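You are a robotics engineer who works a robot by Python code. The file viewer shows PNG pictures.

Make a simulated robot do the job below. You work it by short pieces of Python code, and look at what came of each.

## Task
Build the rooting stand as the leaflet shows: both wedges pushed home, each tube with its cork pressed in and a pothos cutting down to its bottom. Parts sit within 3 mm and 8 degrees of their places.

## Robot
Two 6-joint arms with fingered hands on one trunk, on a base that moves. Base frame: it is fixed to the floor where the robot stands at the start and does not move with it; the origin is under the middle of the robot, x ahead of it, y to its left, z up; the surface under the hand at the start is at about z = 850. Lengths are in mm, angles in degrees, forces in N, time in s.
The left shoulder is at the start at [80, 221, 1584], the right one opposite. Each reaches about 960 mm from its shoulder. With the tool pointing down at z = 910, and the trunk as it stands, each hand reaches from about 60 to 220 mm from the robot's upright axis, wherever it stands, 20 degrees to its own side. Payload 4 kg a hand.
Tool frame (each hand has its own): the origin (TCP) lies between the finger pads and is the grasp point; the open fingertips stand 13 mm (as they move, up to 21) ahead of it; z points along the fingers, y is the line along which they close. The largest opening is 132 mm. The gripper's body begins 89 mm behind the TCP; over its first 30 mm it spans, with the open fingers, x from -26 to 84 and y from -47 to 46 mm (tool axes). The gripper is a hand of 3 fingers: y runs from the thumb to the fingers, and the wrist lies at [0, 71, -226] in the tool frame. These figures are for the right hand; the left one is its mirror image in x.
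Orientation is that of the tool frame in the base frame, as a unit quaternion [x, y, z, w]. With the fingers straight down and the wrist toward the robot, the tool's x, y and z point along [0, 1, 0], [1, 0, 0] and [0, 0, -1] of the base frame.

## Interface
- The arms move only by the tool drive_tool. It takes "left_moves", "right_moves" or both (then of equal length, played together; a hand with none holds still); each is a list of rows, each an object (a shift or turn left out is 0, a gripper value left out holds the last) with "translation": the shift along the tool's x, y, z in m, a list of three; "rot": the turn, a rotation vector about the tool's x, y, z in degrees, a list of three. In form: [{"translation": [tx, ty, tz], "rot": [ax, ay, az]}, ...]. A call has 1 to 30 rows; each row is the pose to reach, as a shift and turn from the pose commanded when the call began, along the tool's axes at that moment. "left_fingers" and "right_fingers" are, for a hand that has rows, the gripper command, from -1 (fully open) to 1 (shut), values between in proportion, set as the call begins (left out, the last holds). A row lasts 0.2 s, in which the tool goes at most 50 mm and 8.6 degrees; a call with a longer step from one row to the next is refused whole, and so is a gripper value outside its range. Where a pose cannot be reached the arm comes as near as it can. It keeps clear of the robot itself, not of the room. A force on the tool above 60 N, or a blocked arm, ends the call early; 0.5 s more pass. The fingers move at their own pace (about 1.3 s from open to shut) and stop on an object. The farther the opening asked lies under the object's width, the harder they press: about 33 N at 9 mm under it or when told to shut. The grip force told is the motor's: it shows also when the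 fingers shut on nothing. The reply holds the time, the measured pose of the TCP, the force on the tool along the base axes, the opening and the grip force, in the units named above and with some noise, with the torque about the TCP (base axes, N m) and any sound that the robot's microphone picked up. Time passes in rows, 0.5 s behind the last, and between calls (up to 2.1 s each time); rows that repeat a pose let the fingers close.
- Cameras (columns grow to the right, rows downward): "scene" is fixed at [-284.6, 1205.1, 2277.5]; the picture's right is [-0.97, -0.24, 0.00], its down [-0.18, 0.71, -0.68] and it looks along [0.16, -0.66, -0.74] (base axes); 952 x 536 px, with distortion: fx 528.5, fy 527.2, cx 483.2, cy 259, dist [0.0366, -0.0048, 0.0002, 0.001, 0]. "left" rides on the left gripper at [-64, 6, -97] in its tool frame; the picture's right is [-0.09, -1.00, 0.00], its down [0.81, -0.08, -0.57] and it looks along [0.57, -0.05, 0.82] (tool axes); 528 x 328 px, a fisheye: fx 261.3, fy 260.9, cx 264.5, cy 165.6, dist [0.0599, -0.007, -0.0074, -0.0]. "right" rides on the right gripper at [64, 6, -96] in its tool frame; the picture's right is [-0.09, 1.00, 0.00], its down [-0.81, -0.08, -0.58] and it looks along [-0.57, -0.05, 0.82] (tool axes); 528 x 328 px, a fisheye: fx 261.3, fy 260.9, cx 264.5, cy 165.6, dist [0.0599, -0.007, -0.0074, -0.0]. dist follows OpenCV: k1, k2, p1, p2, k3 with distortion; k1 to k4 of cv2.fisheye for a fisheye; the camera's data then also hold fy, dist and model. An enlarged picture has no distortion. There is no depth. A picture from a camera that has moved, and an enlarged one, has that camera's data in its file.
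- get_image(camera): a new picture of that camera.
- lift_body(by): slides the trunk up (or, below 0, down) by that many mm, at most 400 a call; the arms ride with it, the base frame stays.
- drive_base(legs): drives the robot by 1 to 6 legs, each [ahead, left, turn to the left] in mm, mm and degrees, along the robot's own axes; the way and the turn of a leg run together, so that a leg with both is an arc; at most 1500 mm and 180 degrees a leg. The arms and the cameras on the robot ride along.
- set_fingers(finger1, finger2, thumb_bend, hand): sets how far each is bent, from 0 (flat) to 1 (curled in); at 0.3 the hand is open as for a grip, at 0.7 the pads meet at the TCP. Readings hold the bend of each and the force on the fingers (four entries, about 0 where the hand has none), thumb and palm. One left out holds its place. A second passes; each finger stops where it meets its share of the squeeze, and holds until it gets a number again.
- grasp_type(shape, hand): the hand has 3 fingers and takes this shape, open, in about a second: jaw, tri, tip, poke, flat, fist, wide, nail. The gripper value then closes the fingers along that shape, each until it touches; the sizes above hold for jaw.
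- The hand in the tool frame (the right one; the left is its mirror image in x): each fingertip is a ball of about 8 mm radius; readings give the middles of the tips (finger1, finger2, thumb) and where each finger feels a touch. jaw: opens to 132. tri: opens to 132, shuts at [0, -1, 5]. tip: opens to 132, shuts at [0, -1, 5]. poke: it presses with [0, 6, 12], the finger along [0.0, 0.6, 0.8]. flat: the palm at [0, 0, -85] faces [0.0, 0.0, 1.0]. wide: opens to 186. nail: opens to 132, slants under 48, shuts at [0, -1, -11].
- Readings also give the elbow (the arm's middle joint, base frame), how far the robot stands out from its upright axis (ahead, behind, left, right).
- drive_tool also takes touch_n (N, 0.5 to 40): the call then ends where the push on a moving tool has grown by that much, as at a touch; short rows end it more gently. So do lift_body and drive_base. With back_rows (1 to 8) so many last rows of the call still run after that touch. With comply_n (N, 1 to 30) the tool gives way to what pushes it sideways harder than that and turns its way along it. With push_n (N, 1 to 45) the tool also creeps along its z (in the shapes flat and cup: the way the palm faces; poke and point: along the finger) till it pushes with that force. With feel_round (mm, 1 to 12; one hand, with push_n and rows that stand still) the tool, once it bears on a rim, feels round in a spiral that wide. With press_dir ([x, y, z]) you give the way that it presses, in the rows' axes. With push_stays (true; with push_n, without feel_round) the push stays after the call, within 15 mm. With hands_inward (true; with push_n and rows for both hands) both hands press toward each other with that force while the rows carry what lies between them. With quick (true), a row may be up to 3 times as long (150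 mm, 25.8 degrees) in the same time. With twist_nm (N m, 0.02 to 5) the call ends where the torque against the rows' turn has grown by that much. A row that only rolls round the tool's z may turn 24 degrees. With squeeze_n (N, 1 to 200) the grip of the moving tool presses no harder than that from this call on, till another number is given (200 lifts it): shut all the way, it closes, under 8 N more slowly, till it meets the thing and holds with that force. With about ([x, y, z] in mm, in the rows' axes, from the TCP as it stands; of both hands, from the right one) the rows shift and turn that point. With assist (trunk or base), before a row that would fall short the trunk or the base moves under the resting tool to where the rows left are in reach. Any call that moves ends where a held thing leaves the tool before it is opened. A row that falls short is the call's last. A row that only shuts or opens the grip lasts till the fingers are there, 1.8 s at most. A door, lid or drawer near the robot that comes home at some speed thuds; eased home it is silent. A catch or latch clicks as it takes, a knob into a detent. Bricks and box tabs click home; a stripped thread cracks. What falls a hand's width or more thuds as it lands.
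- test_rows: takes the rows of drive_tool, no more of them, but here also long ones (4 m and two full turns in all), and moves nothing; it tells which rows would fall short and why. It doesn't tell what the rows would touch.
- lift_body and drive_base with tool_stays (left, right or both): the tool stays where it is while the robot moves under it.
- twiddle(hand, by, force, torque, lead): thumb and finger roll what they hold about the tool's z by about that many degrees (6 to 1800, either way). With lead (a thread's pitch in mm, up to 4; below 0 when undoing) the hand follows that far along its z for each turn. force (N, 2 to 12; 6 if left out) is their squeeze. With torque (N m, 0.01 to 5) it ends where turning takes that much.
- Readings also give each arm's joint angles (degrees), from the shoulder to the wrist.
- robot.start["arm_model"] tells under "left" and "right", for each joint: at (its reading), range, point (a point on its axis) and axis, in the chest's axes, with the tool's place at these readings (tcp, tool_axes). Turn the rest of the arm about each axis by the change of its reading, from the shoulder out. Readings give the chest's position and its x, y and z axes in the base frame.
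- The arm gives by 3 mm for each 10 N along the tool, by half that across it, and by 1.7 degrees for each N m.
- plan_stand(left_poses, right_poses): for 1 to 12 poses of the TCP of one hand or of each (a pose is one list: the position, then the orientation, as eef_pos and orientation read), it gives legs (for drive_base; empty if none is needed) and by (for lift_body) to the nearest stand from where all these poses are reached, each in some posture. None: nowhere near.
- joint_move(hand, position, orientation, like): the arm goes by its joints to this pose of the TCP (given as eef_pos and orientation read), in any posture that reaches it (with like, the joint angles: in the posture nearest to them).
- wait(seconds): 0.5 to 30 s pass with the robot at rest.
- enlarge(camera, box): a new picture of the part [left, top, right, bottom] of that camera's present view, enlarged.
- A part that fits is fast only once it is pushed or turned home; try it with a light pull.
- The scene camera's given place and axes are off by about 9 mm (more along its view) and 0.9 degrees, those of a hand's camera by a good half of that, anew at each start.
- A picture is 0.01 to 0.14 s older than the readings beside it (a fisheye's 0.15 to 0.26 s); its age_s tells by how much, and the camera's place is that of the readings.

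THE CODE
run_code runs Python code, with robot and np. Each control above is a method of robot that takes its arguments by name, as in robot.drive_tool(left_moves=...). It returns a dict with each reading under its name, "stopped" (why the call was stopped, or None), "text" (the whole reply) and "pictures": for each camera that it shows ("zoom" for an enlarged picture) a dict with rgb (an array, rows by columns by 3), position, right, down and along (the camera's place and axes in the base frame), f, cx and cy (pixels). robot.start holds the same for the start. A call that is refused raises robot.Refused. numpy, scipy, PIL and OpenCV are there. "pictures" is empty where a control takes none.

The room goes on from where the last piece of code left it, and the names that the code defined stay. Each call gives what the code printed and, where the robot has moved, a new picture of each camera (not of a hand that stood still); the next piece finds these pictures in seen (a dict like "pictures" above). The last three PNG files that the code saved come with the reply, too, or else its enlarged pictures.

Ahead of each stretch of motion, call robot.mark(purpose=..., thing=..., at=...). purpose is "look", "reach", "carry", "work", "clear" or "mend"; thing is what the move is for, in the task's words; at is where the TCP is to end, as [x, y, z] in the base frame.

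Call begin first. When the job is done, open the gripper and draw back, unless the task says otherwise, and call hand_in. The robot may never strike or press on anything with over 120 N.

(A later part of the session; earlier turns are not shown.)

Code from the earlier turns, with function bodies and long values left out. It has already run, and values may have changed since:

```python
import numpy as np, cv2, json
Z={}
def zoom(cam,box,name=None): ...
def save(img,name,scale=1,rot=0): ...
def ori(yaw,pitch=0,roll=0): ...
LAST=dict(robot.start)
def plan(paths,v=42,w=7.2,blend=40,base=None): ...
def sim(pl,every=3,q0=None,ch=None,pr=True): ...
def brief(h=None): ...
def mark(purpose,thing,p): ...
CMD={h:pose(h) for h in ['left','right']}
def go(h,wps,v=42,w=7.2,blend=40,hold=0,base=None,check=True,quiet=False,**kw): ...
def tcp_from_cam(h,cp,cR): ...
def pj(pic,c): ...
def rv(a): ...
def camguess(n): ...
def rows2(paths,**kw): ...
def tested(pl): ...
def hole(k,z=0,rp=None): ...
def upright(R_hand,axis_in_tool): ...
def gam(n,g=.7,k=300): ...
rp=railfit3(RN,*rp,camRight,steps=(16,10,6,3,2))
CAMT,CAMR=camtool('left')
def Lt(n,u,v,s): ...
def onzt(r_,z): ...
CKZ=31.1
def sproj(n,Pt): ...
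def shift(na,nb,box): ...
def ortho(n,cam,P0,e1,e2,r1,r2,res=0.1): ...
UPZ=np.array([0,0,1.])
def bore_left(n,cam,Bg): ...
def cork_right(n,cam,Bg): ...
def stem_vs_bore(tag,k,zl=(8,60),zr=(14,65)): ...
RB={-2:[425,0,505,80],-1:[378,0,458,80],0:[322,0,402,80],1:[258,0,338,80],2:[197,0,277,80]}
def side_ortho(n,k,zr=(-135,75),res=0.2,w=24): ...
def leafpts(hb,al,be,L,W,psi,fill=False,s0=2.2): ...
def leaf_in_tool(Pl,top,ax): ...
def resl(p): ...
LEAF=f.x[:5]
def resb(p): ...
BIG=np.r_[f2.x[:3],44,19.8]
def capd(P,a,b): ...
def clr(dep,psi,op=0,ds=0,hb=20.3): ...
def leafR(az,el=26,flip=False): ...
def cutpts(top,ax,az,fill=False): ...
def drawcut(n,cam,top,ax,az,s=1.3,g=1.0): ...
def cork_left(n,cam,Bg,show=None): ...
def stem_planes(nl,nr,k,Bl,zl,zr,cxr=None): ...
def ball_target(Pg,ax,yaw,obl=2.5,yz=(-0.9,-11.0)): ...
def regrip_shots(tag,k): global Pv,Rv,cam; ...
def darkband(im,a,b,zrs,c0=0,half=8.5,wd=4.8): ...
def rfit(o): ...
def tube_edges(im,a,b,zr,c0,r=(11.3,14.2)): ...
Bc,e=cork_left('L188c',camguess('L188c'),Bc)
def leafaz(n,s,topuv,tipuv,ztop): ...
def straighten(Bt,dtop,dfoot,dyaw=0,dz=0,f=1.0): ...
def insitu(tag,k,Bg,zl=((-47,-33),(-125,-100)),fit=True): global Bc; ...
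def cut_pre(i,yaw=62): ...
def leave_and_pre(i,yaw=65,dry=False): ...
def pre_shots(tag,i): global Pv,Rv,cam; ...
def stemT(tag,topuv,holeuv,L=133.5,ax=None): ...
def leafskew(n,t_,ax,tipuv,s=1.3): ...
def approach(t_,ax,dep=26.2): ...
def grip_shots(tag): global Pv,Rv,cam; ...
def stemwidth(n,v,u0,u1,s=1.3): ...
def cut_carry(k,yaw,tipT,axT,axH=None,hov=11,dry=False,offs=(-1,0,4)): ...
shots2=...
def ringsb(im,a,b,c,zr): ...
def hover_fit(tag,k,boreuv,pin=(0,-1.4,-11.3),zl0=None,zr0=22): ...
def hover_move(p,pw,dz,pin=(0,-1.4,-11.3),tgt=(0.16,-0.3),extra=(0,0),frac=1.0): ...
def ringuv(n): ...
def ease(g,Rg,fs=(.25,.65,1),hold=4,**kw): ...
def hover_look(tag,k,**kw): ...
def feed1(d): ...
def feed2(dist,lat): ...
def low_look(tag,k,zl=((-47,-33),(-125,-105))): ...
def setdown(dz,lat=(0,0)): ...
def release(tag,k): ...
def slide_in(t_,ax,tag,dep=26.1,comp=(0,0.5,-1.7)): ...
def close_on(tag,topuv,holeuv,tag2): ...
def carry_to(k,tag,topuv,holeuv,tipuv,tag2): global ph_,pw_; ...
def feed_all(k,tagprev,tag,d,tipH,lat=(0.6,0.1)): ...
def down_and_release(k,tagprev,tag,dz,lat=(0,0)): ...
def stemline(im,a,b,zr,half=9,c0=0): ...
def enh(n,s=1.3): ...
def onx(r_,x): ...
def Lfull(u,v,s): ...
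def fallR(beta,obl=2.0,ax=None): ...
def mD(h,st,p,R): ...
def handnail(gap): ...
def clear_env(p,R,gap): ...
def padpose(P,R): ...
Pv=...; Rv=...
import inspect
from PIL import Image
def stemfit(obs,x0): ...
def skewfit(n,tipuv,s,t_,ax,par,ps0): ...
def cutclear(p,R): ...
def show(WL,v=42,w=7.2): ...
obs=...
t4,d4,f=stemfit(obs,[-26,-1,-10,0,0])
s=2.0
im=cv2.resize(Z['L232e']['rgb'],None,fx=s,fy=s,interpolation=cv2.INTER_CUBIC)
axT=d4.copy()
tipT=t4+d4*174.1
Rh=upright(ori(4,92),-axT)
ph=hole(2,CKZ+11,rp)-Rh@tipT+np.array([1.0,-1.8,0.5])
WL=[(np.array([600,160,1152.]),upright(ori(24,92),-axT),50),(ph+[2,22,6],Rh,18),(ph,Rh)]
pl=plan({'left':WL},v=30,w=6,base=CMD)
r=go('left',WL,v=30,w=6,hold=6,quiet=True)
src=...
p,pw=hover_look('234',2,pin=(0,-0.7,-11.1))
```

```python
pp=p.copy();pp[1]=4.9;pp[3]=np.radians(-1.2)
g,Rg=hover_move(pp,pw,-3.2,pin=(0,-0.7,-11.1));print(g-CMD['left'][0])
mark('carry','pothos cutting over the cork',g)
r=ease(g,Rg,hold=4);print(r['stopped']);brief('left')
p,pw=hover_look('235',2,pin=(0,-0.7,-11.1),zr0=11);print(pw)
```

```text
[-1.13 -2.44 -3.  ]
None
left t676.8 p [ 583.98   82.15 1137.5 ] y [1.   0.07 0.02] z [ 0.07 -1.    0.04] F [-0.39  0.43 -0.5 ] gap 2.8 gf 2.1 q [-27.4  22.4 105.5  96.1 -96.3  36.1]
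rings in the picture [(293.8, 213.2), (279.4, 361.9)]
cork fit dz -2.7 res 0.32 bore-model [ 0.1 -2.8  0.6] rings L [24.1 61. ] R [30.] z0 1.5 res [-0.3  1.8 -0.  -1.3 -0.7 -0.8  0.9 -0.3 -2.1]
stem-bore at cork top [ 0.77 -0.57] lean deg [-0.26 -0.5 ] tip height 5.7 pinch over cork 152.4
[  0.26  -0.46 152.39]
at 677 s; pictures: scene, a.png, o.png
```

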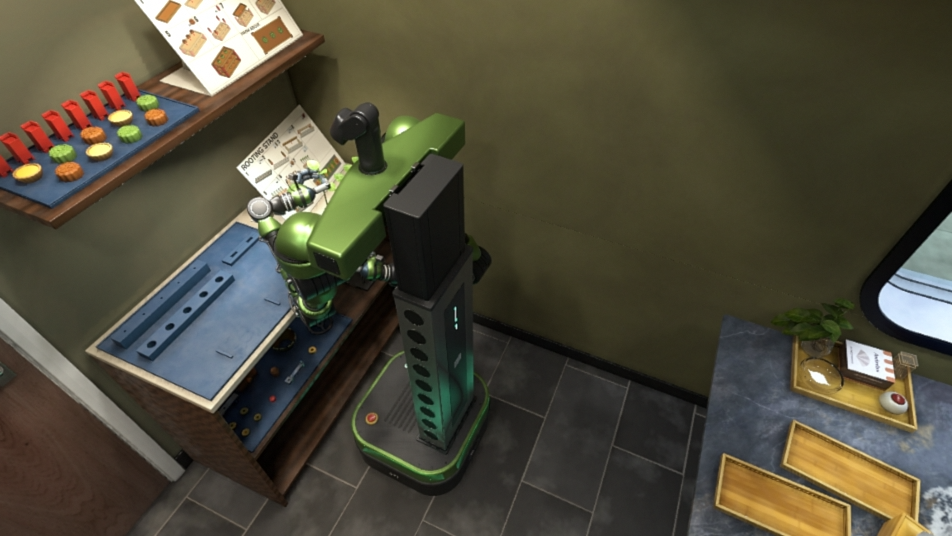

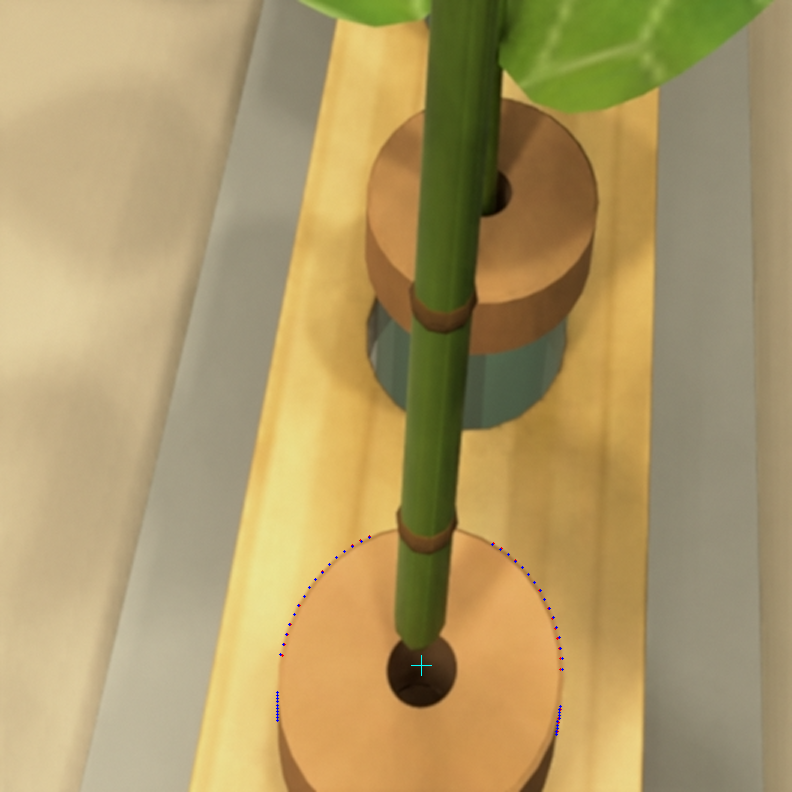

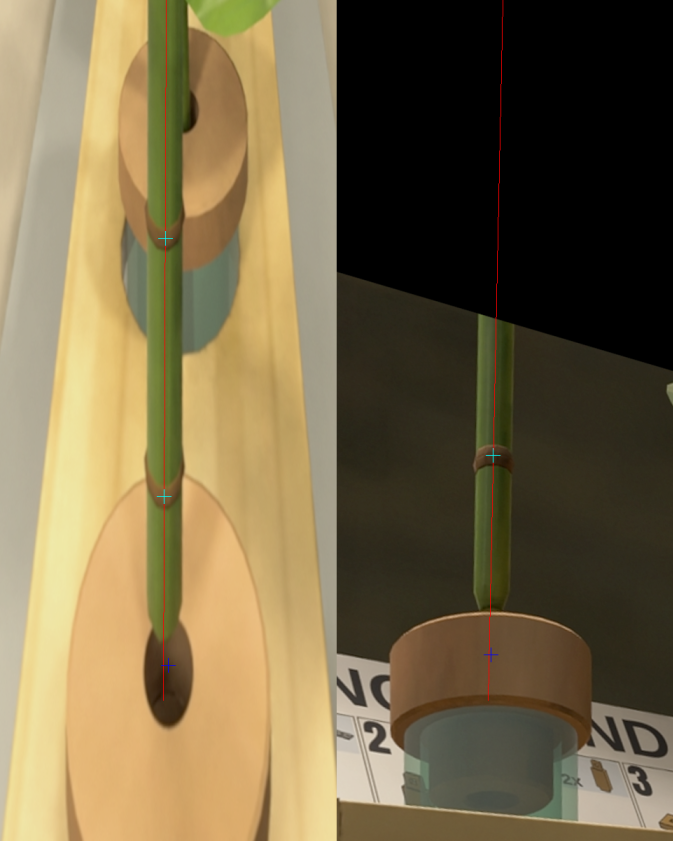

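```python
feed1((-0.55,0.3));shots2('236',2);print(ringuv('L235b'),ringuv('L236b'))
save(Z['L236b'],'a.png',1.1);save(gam('R236',.7,330),'b.png',1.1)
```

```text
left t678.7 p [ 583.1    82.48 1120.9 ] y [1.   0.07 0.02] z [ 0.07 -1.    0.04] F [ 0.47 -0.31  0.1 ] gap 2.8 gf 2.3 q [-27.4  20.8 104.5  95.8 -96.6  33.5]
[0.5, 0.7, 0.0, 0.0, 1.4, 0.0] [[-11.6, 2.9, -8.6], [10.6, 2.2, -10.3], [0.2, -2.8, -10.6]]
[(np.float64(293.8), np.float64(213.2)), (np.float64(279.4), np.float64(361.9))] [(np.float64(288.0), np.float64(209.6))]
at 679 s; pictures: scene, left, a.png, b.png
```

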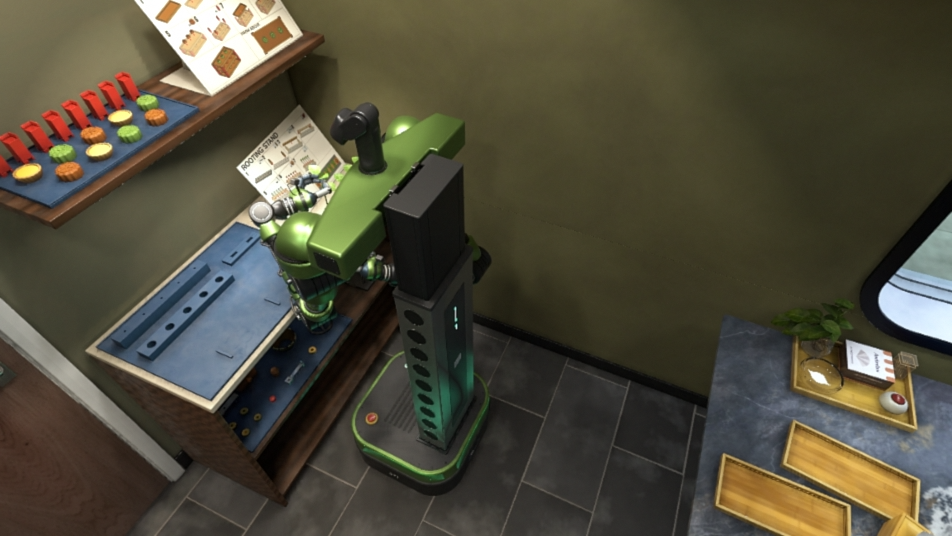

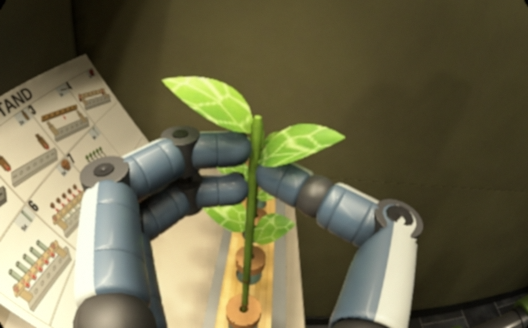

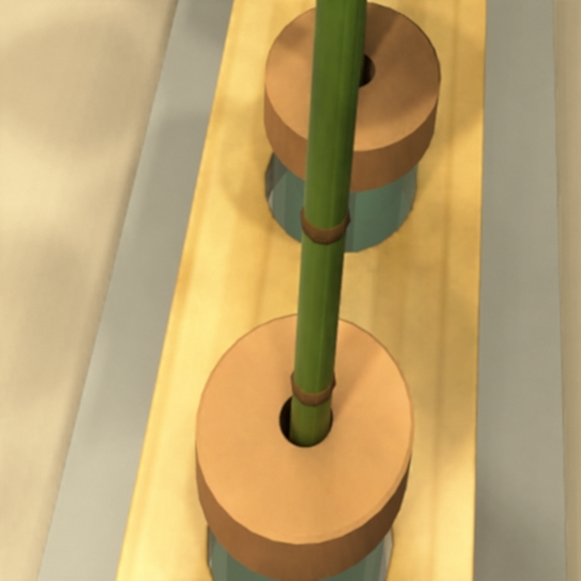

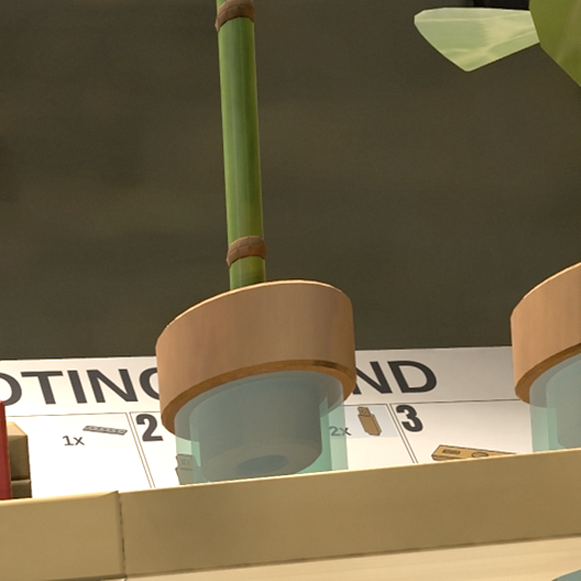

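```python
p,pw=hover_look('237',2,pin=(0,-0.7,-11.1),zr0=9,zl0=18);print(pw)
```

```text
rings in the picture [(287.9, 209.6)]
cork fit dz -2.3 res 0.46 bore-model [ 0.1 -3.5  0.6] rings L [-3.6  4.5 41.9] R [48.1] z0 1.6 res [ 11.4 -18.   10.7 -47.4  33.1  77.7 -55.3  -2.4  24.4]
stem-bore at cork top [-1.74  0.76] lean deg [-0.54  7.19] tip height 4.6 pinch over cork 135.5
[ -1.33   0.68 135.46]
at 679 s; pictures: a.png, o.png
```

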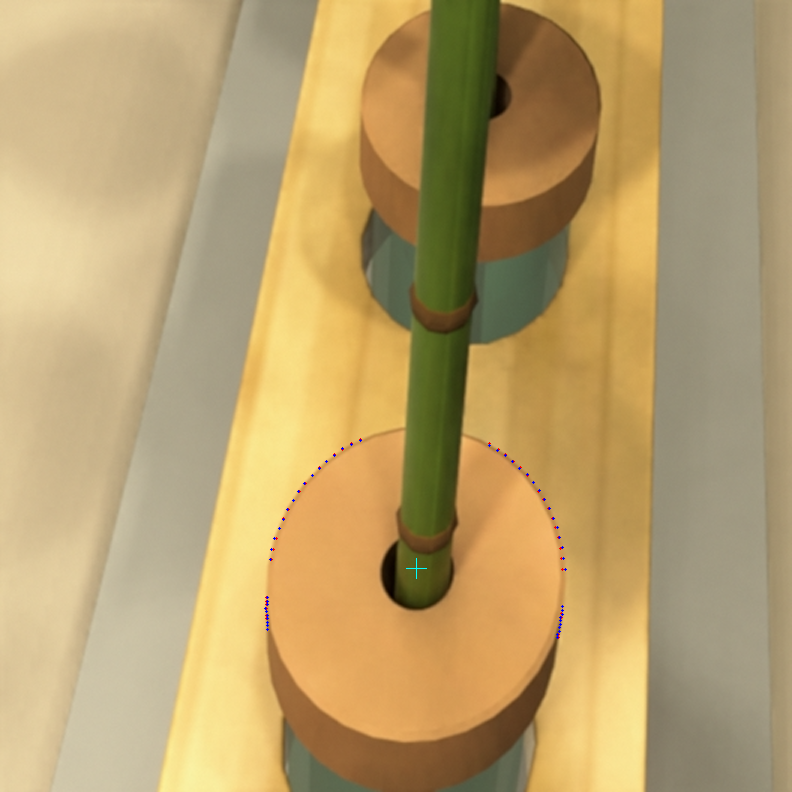

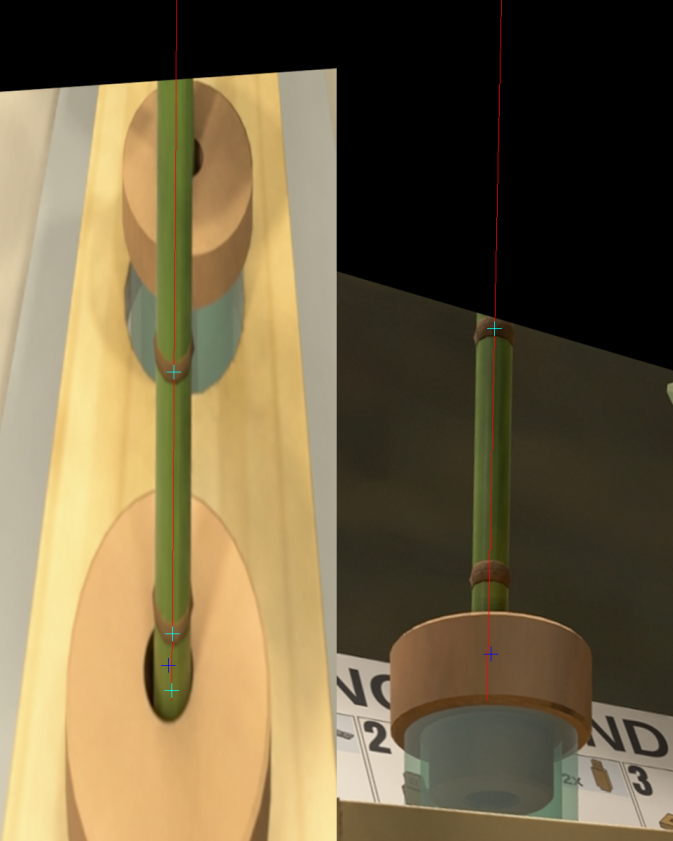

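```python
p0,R0=CMD['left'];pin=np.array([0,-0.7,-11.1]);pc=p0+R0@pin
fs=np.array([4,10,17,25,34,44,55,66,77,87,96,103,108,111,112,112,112,112])/112;lat=np.array([1.5,-0.1,0]);dist=110
W=[]
for f in fs:
    k_=min(1,0.4+f);R=rv([0,0.45*min(1,2*f),0])@R0;W.append((pc+lat*k_-[0,0,dist*f]-R@pin,R))
print((W[-1][1]@-axT).round(4),(R0@-axT).round(4))
mark('carry','pothos cutting into the tube',W[-1][0])
r=rows2({'left':W});print(r['stopped']);brief('left');print(LAST['left_mean force'],LAST['left_finger forces'],r.get('left_touch'))
low_look('238',2);save(Z['L238a'],'c.png',1.0)
```

```text
[0.01 0.02 1.  ] [0.   0.02 1.  ]
None
left t682.4 p [ 584.77   83.84 1009.4 ] y [1.   0.07 0.01] z [ 0.07 -1.    0.04] F [-0.39  0.43  0.9 ] gap 3.0 gf 1.9 q [-27.2  15.2  92.9  94.1 -98.   16.5]
[-0.19, -0.15, -0.2] [0.7, 0.6, 0.0, 0.0, 1.3, 0.0] [[-12.0, 3.3, -9.0], [12.0, 1.1, -9.6], [-0.5, -3.8, -9.8]]
right: cork -2.27 tube(-57) -1.97 | stem-tube top 0.81 foot -4.64 (res 0.02) er [-0.28 -0.96]
cork in tool [26.28 -2.02 -9.19] res 0.28
left el [-1.   -0.04] D 99.9 H 93.5
[[-125.  -121.  -117.  -113.  -109.  -105.   -43.   -39.   -35. ]
 [   7.9   -8.2   -7.9    8.1    7.9    7.9    0.3    0.2    0.1]]
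at 682 s; pictures: scene, left, a.png, b.png, c.png
```

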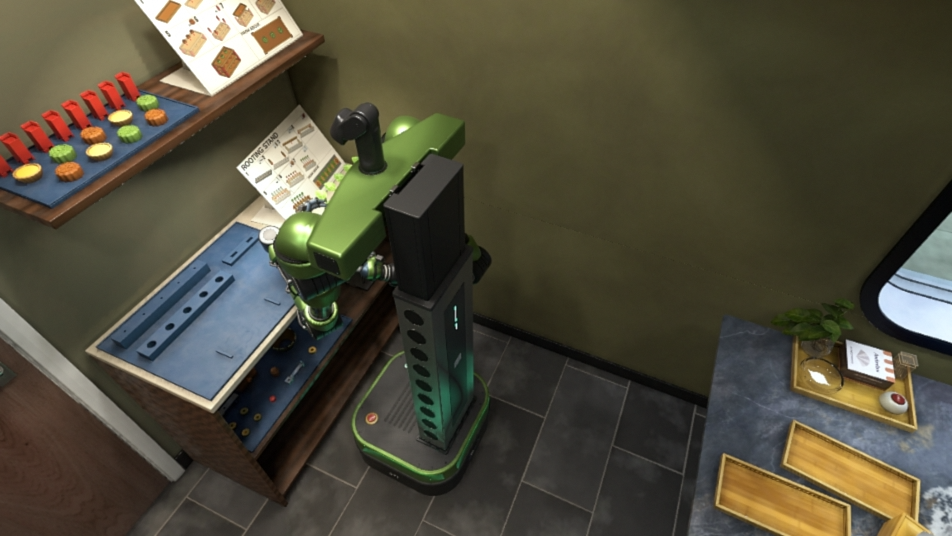

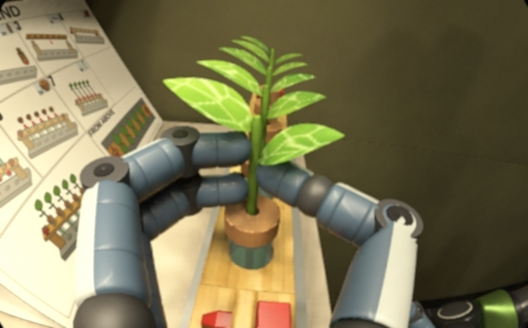

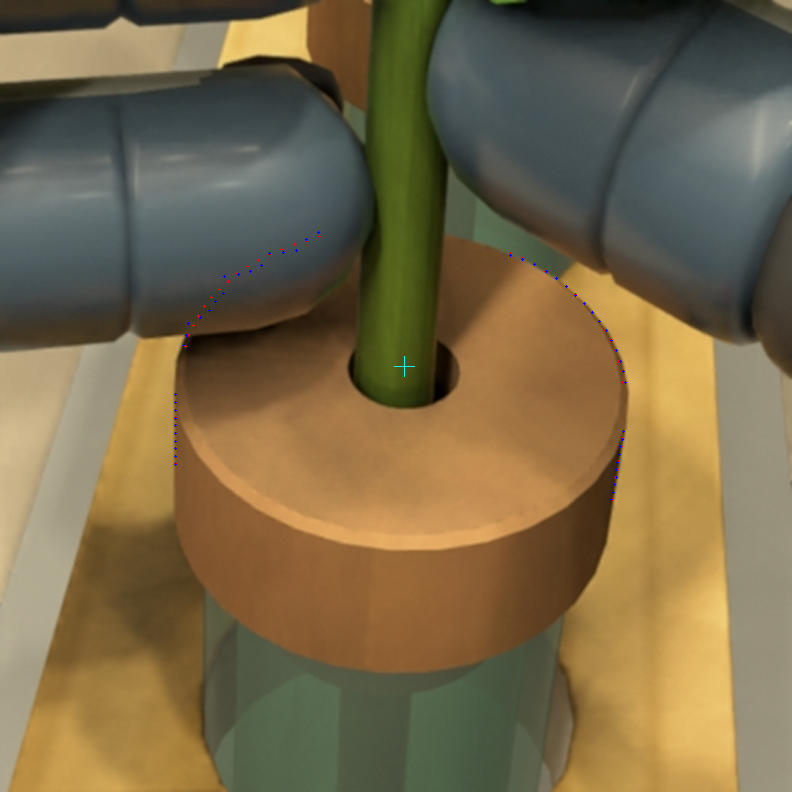

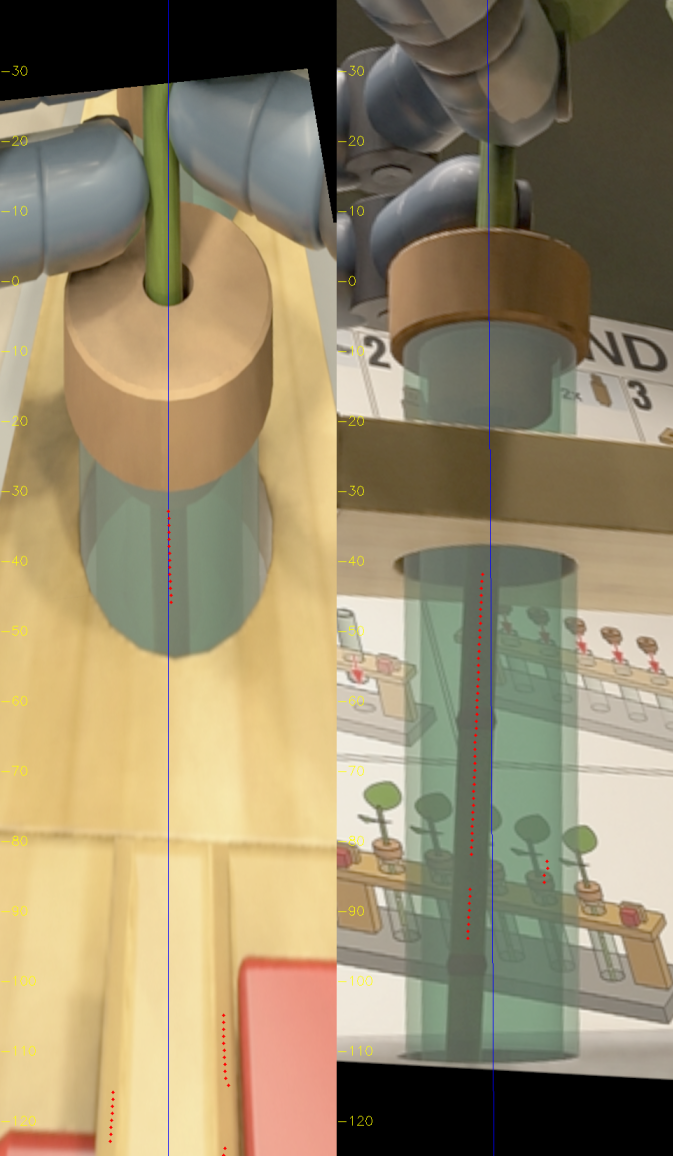

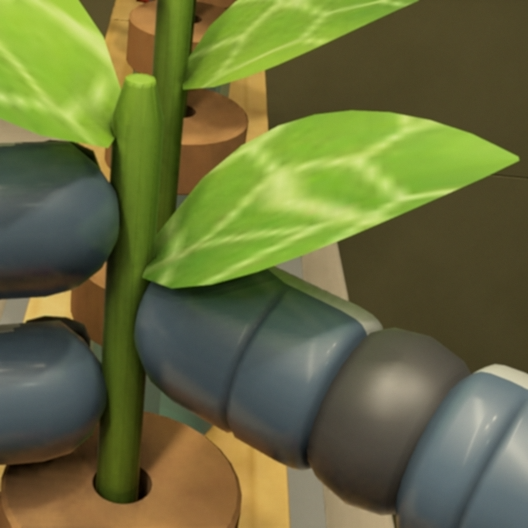

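```python
print(Pv,Rv.round(4),Bc-hole(2,CKZ,rp));cl5=camguess('L237b');print(tcp_from_cam('left',*cl5)[1].round(4))
print('top shift',shift('L237a','L238a',(120,70,160,110)))
cl=camguess('L238c');d=Bc-cl[0];d[2]=0;d/=np.linalg.norm(d);el=np.array([d[1],-d[0],0])
im1,a,b=ortho('L238c',cl,Bc,el,UPZ,(-24,24),(-60,30));im2,_,_=ortho('L238d',camguess('L238d'),Bc,el,UPZ,(-24,24),(-60,30));m=cv2.erode((im1.max(2)>0).astype(np.uint8),np.ones((9,9)))[...,None]>0;iml=np.where(m,im1,im2)
V=(255*(iml[::-1]/255)**0.7).astype(np.uint8).copy()
for x in (-14.5,-12.6,0,12.6,14.5): cv2.line(V,(int((x+24)*10),0),(int((x+24)*10),900),(0,0,255),1)
save(V,'a.png',1.2);save(np.hstack([Z['L237a']['rgb'],Z['L238a']['rgb']]),'b.png',1.2)
```

```text
[ 586.73   80.88 1008.37] [[ 0.01  1.    0.07]
 [-0.04  0.07 -1.  ]
 [-1.    0.01  0.04]] [ 2.1  -6.28 -0.51]
[[ 0.02  1.    0.07]
 [-0.04  0.07 -1.  ]
 [-1.    0.02  0.04]]
top shift [-2.92 -3.89]
at 682 s; pictures: a.png, b.png
```

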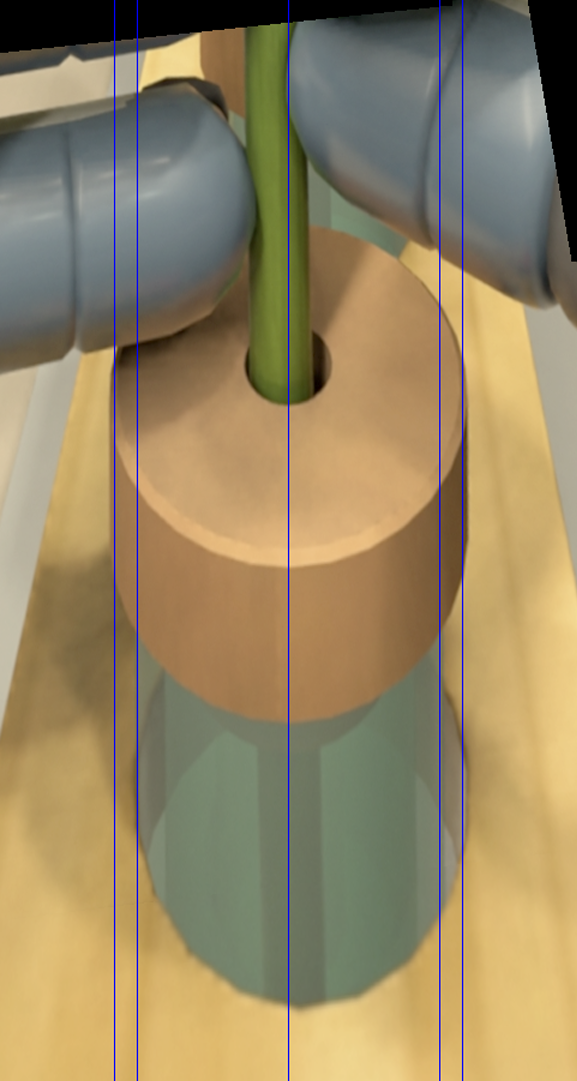

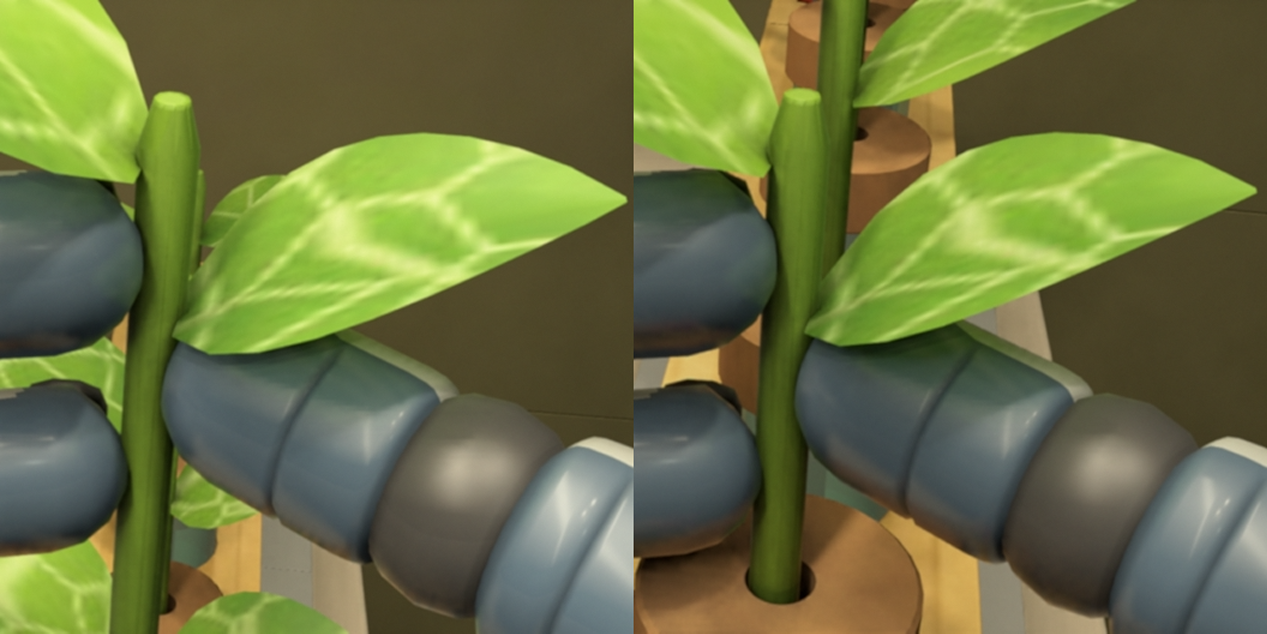

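```python
Bt=np.array([26.3,-1.5,-11.0]);dtop=np.array([0.75,-1.05]);dfoot=np.array([-2.0,5.0])
g,Rg=straighten(Bt,dtop,dfoot,dyaw=-1.0,dz=0.2);print(g-CMD['left'][0],Rg[:,2],clear_env(g-(CMD['left'][0]-Pv)+[-2,6,0],Rg,3))
mark('carry','pothos cutting onto the tube axis',g)
r=ease(g,Rg,fs=(.12,.32,.56,.8,.95,1),hold=4);print(r['stopped']);brief('left');print(LAST['left_mean force'],LAST['left_finger forces'],r.get('left_touch'))
low_look('239',2,zl=((-50,-33),));save(Z['L239a'],'c.png',1.0);print('top shift',shift('L238a','L239a',(120,70,160,110)))
```

```text
[-1.47  2.35  0.61] [ 0.05 -0.99  0.09] {'rail': 25, 'wedge': 12, 'post': 37, 'base': 94, 'tube': 5, 'leaves': 32, 'leaflet': 147, 'table': 72}
None
left t684.5 p [ 583.41   85.5  1009.9 ] y [1.   0.05 0.03] z [ 0.05 -0.99  0.09] F [0.1  0.02 0.  ] gap 3.0 gf 1.6 q [-27.   15.3  91.3  95.8 -98.9  12.6]
[0.06, 0.32, -0.2] [0.5, 0.6, 0.1, 0.0, 1.2, 0.0] [[-12.0, 2.6, -8.6], [11.1, 1.8, -10.4], [-0.5, -4.0, -9.9]]
right: cork -2.08 tube(-57) -1.90 | stem-tube top -0.01 foot 1.07 (res 0.02) er [-0.28 -0.96]
cork in tool [30.34 -1.61 -8.37] res 0.29
left el [-1.   -0.04] D 105.8 H 92.1
[[-49.  -45.  -41.  -37.  -33. ]
 [ -8.1  -0.2  -0.2  -0.2  -0.3]]
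top shift [0.65 0.81]
at 685 s; pictures: scene, a.png, b.png, c.png
```

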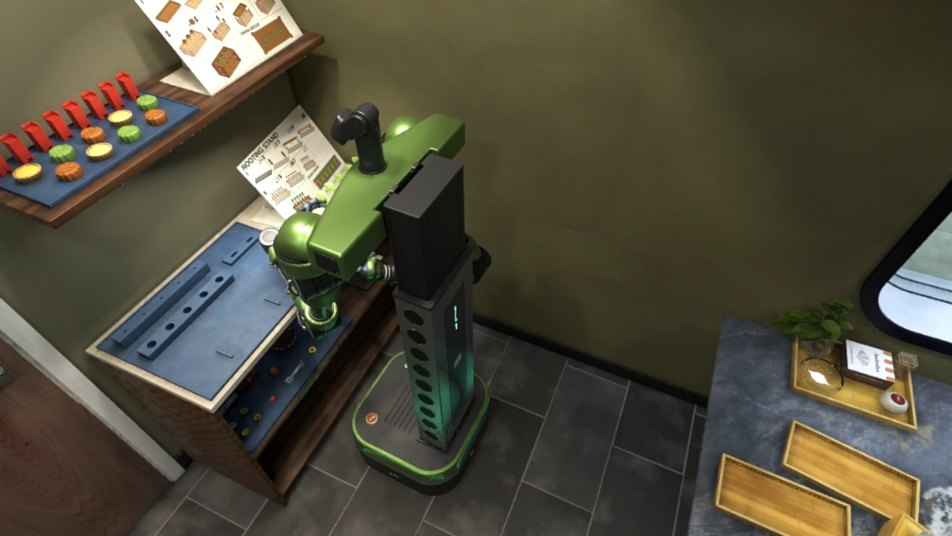

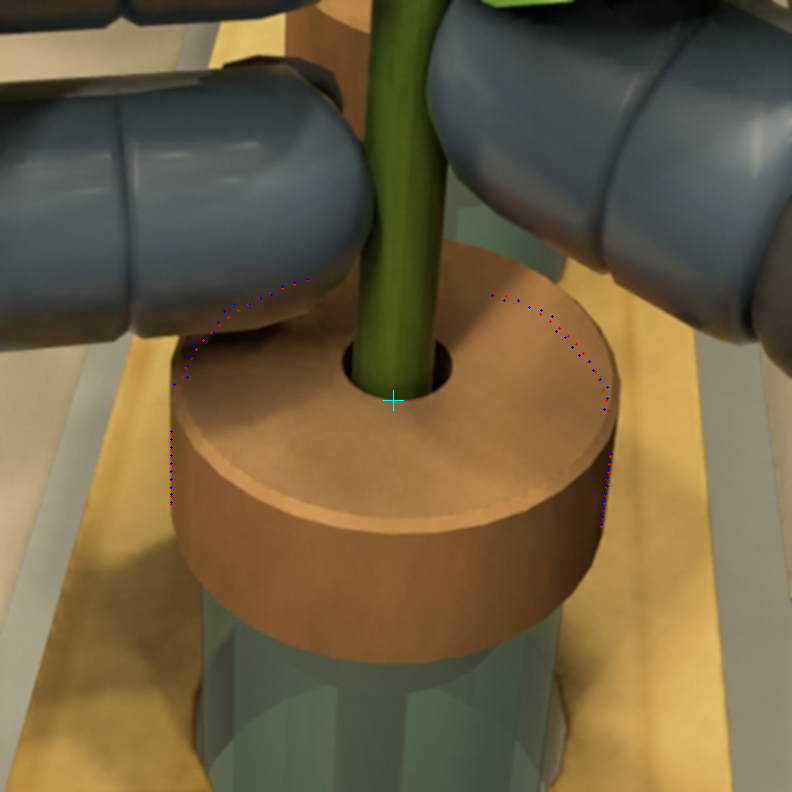

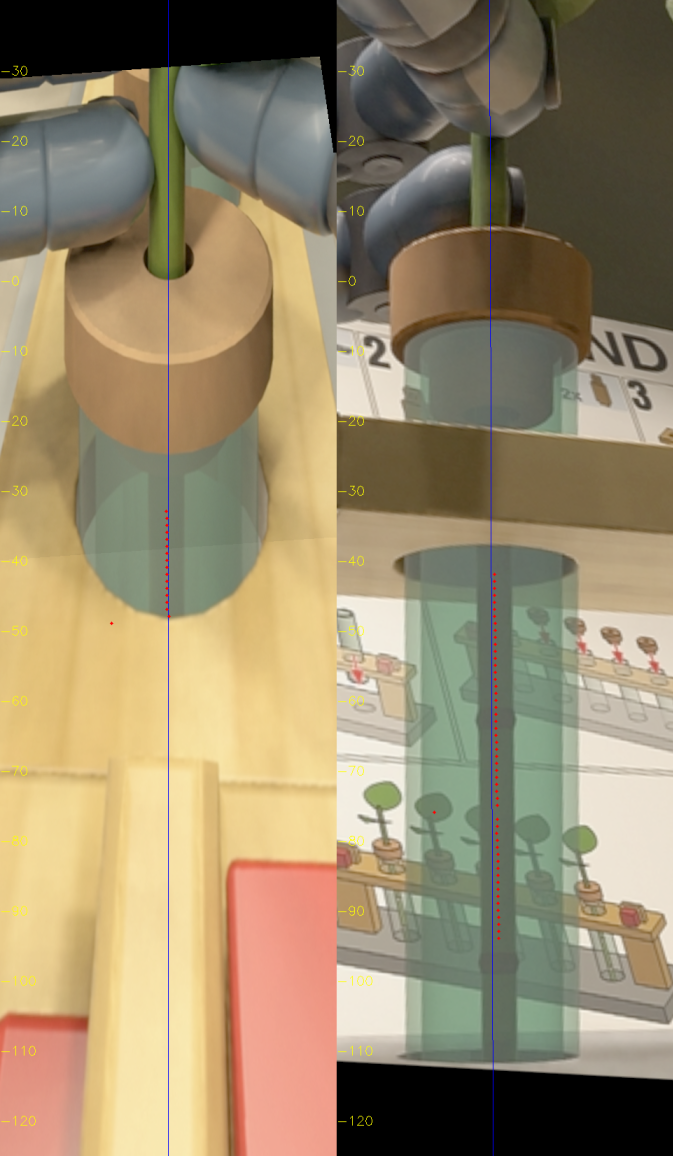

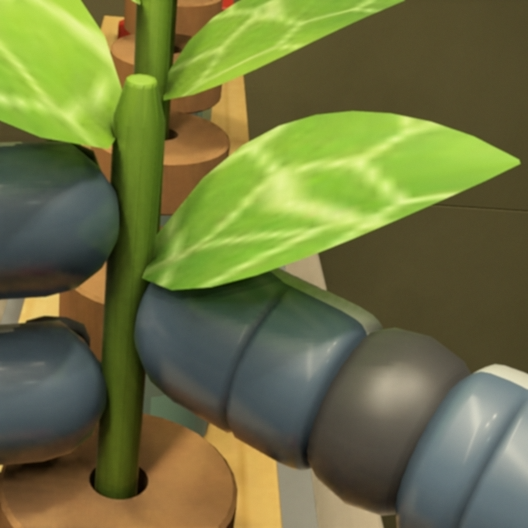

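```python
setdown(3.5,(0.1,0.0))
regrip_shots('240',2);print('top moved',shift('L239a','L240a',(120,70,160,110)))
B=Pv+Rv@np.array([23.5,-1.8,-9.8]);Z['L240d']=zoom('left',[200,215,300,328]);insitu('240',2,B,zl=((-47,-33),));save(Z['L240a'],'c.png',1.0)
```

```text
left t686.4 p [ 584.76   85.88 1007.4 ] y [1.   0.05 0.03] z [ 0.05 -0.99  0.09] F [-0.55 -0.31  0.5 ] gap 2.7 gf 1.8 q [-27.   15.3  90.6  95.7 -99.1  12. ]
mean F [0.09, 0.18, 0.66] [0.5, 0.6, 0.0, 0.0, 1.1, 0.0] [[-10.6, 1.9, -7.9], [12.6, 1.7, -9.0], [0.1, -3.0, -9.1]]
top moved [  1.73 -21.66]
right: cork -2.19 tube(-57) -1.95 | stem-tube top 0.65 foot 0.41 (res 0.02) er [-0.28 -0.96]
cork in tool [23.16 -1.85 -7.7 ] res 0.32
left el [-1.   -0.04] D 105.7 H 85.1
[[-46.  -42.  -38.  -34. ]
 [ -0.6  -0.6  -0.7  -0.7]]
at 686 s; pictures: scene, left, a.png, b.png, c.png
```

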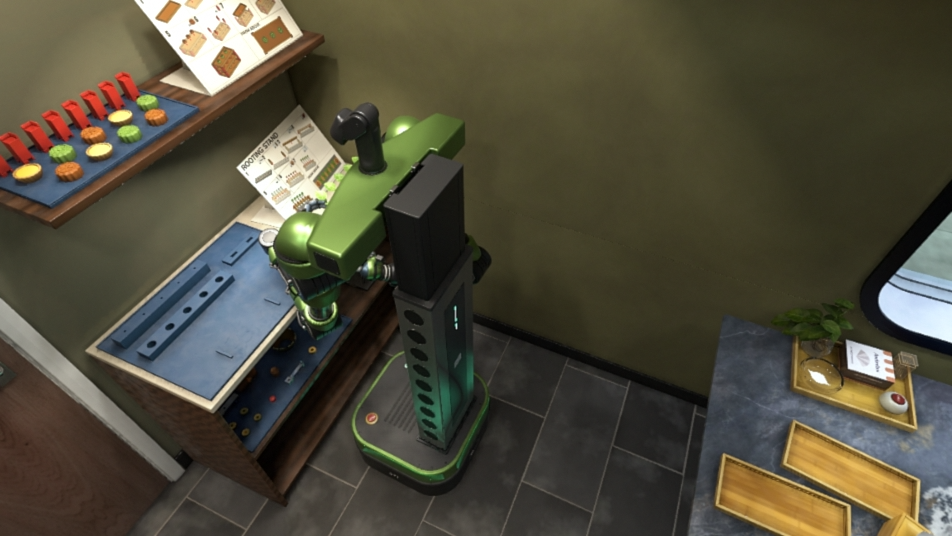

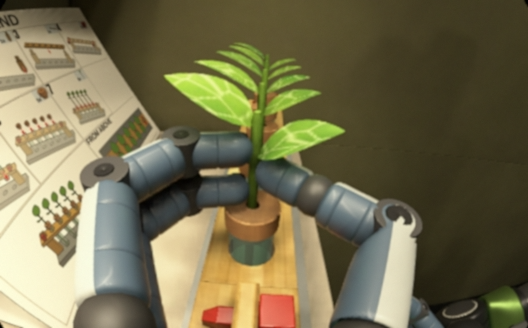

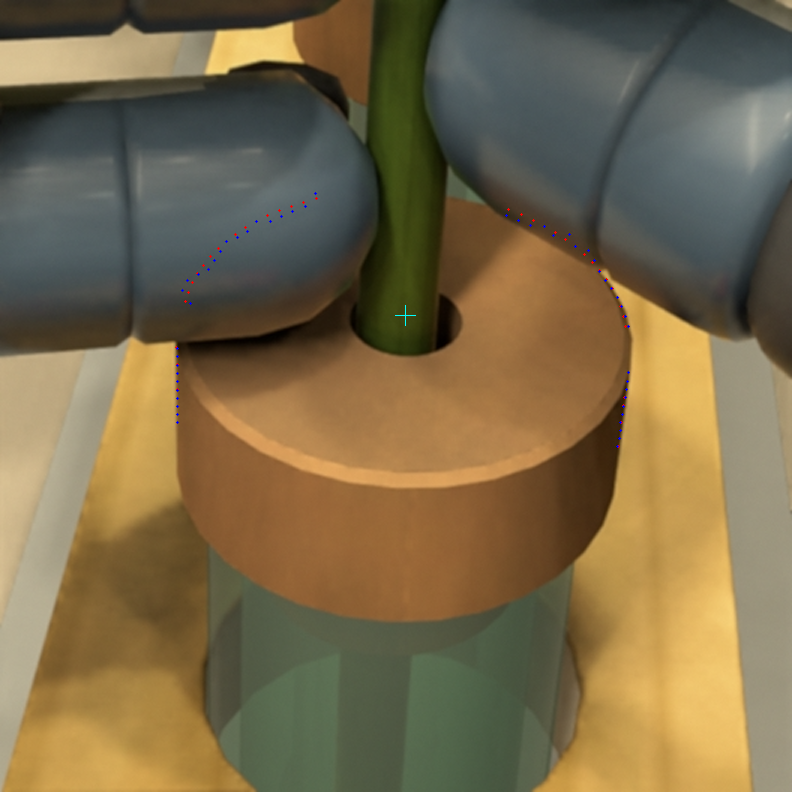

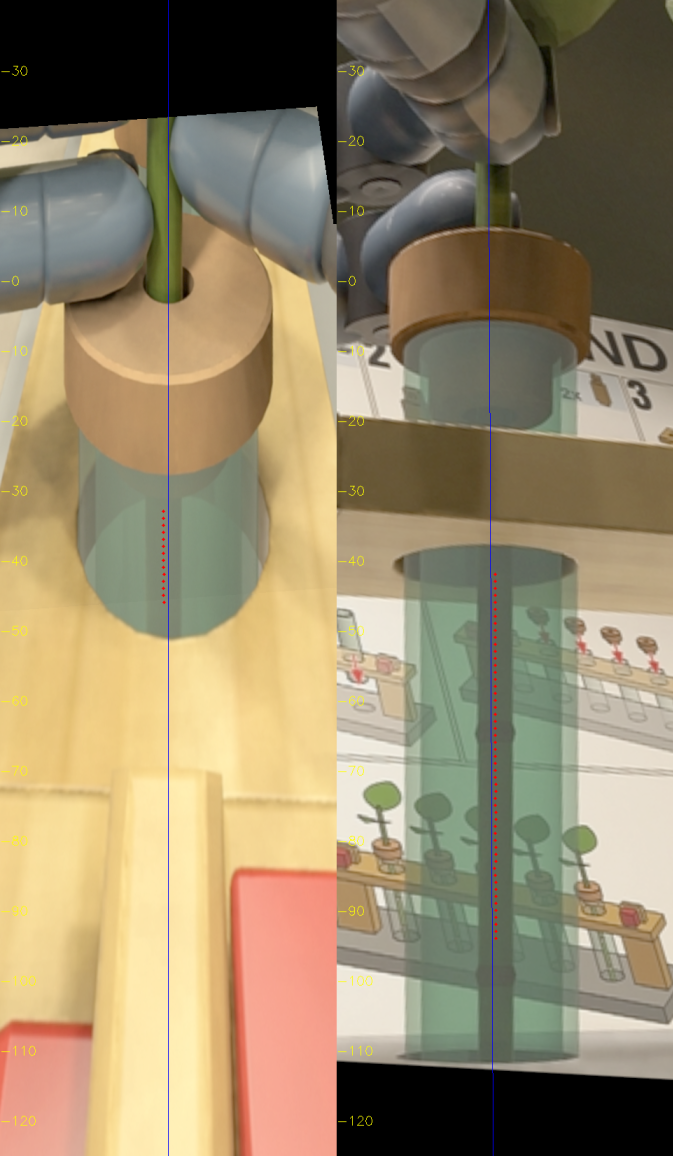

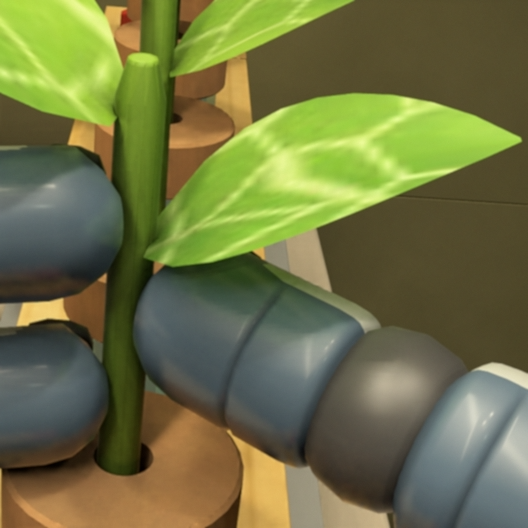

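```python
dd=Rv.T@np.array([0,0,-1.]);print(dd)
o,v=Lt('L240a',142,60,1.0)
# the stem passes the pinch at z about -10.4
best=min(((np.linalg.norm(((o+v*s)+dd*(-(o+v*s)[0]/dd[0]))[2]+10.6),s) for s in np.arange(80,130,0.05)));t5=o+v*best[1];print(t5,t5+dd*(-t5[0]/dd[0]))
ps,res_=skewfit('L240a',(521,140),1.0,t5,dd,LEAF,-90.);print(ps,res_)
tipw=Rv@(leaf_in_tool(leafpts(*LEAF,ps),t5,dd)[-1]-t5);print('small leaf heading',np.degrees(np.arctan2(-tipw[1],-tipw[0])),'hand yaw',np.degrees(np.arctan2(Rv[1,1],Rv[0,1])))
Z['L240e']=zoom('left',[150,20,370,200]);save(Z['L240e'],'a.png',1.8)
Z['R240e']=zoom('right',[290,0,528,130]);save(gam('R240e',.7,330),'b.png',1.8)
```

```text
[ 1.   -0.03 -0.09]
[-28.35   0.12  -8.01] [  0.    -0.67 -10.58]
-83.9 [-0.4  0.2]
small leaf heading -3.2355717603891487 hand yaw 3.008063452187154
at 686 s; pictures: a.png, b.png
```

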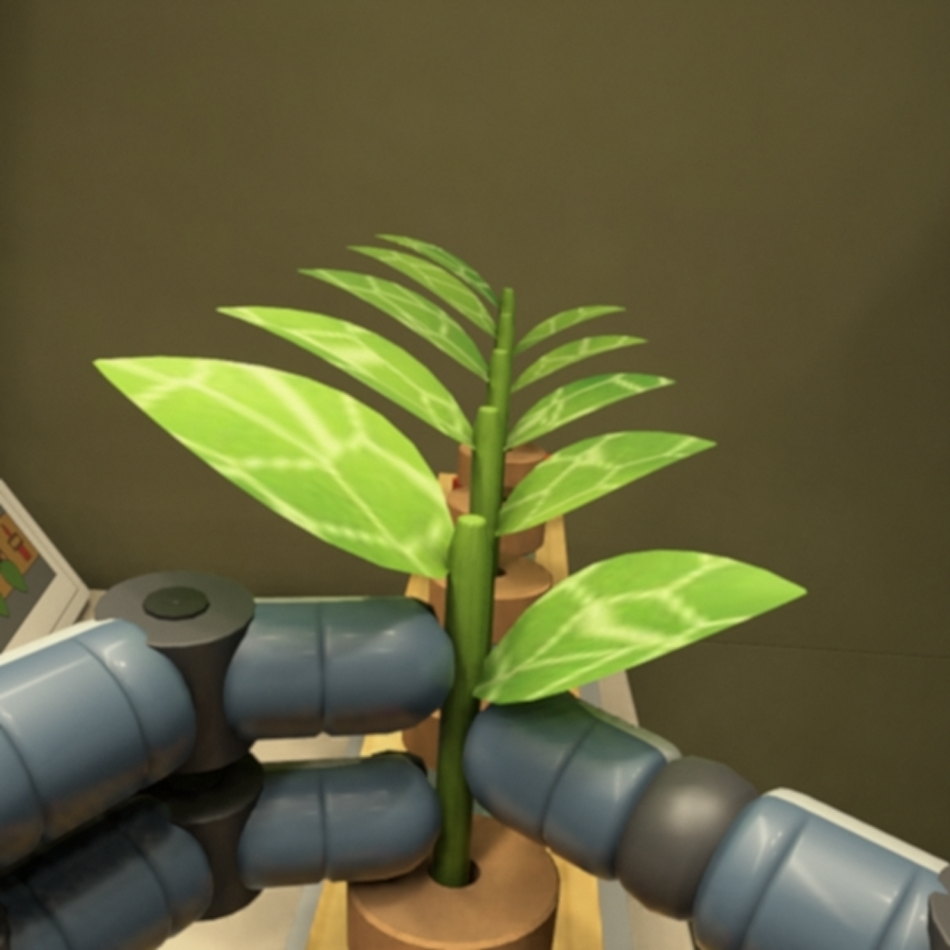

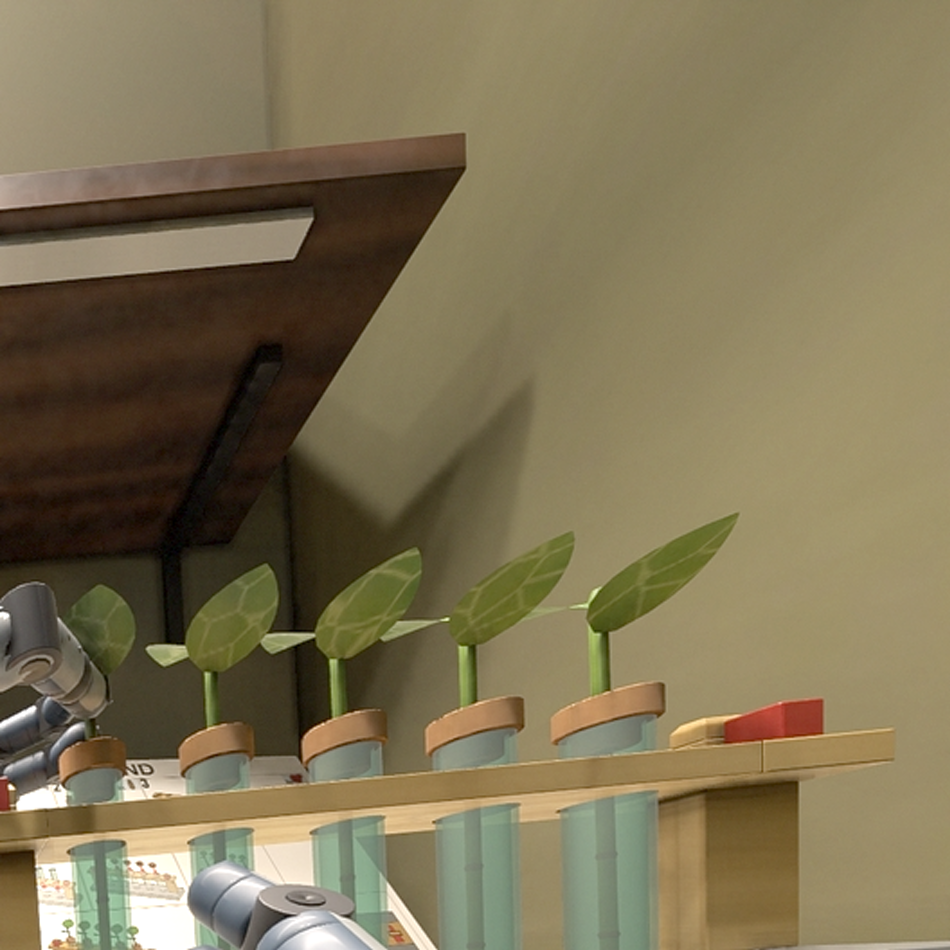

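```python
Z['R241a']=zoom('right',[295,0,435,24]);Z['R241b']=zoom('right',[405,0,528,40])
save(gam('R241a',.7,330),'a.png',1.8);save(gam('R241b',.7,330),'b.png',1.8)
```

```text
at 686 s; pictures: a.png, b.png
```

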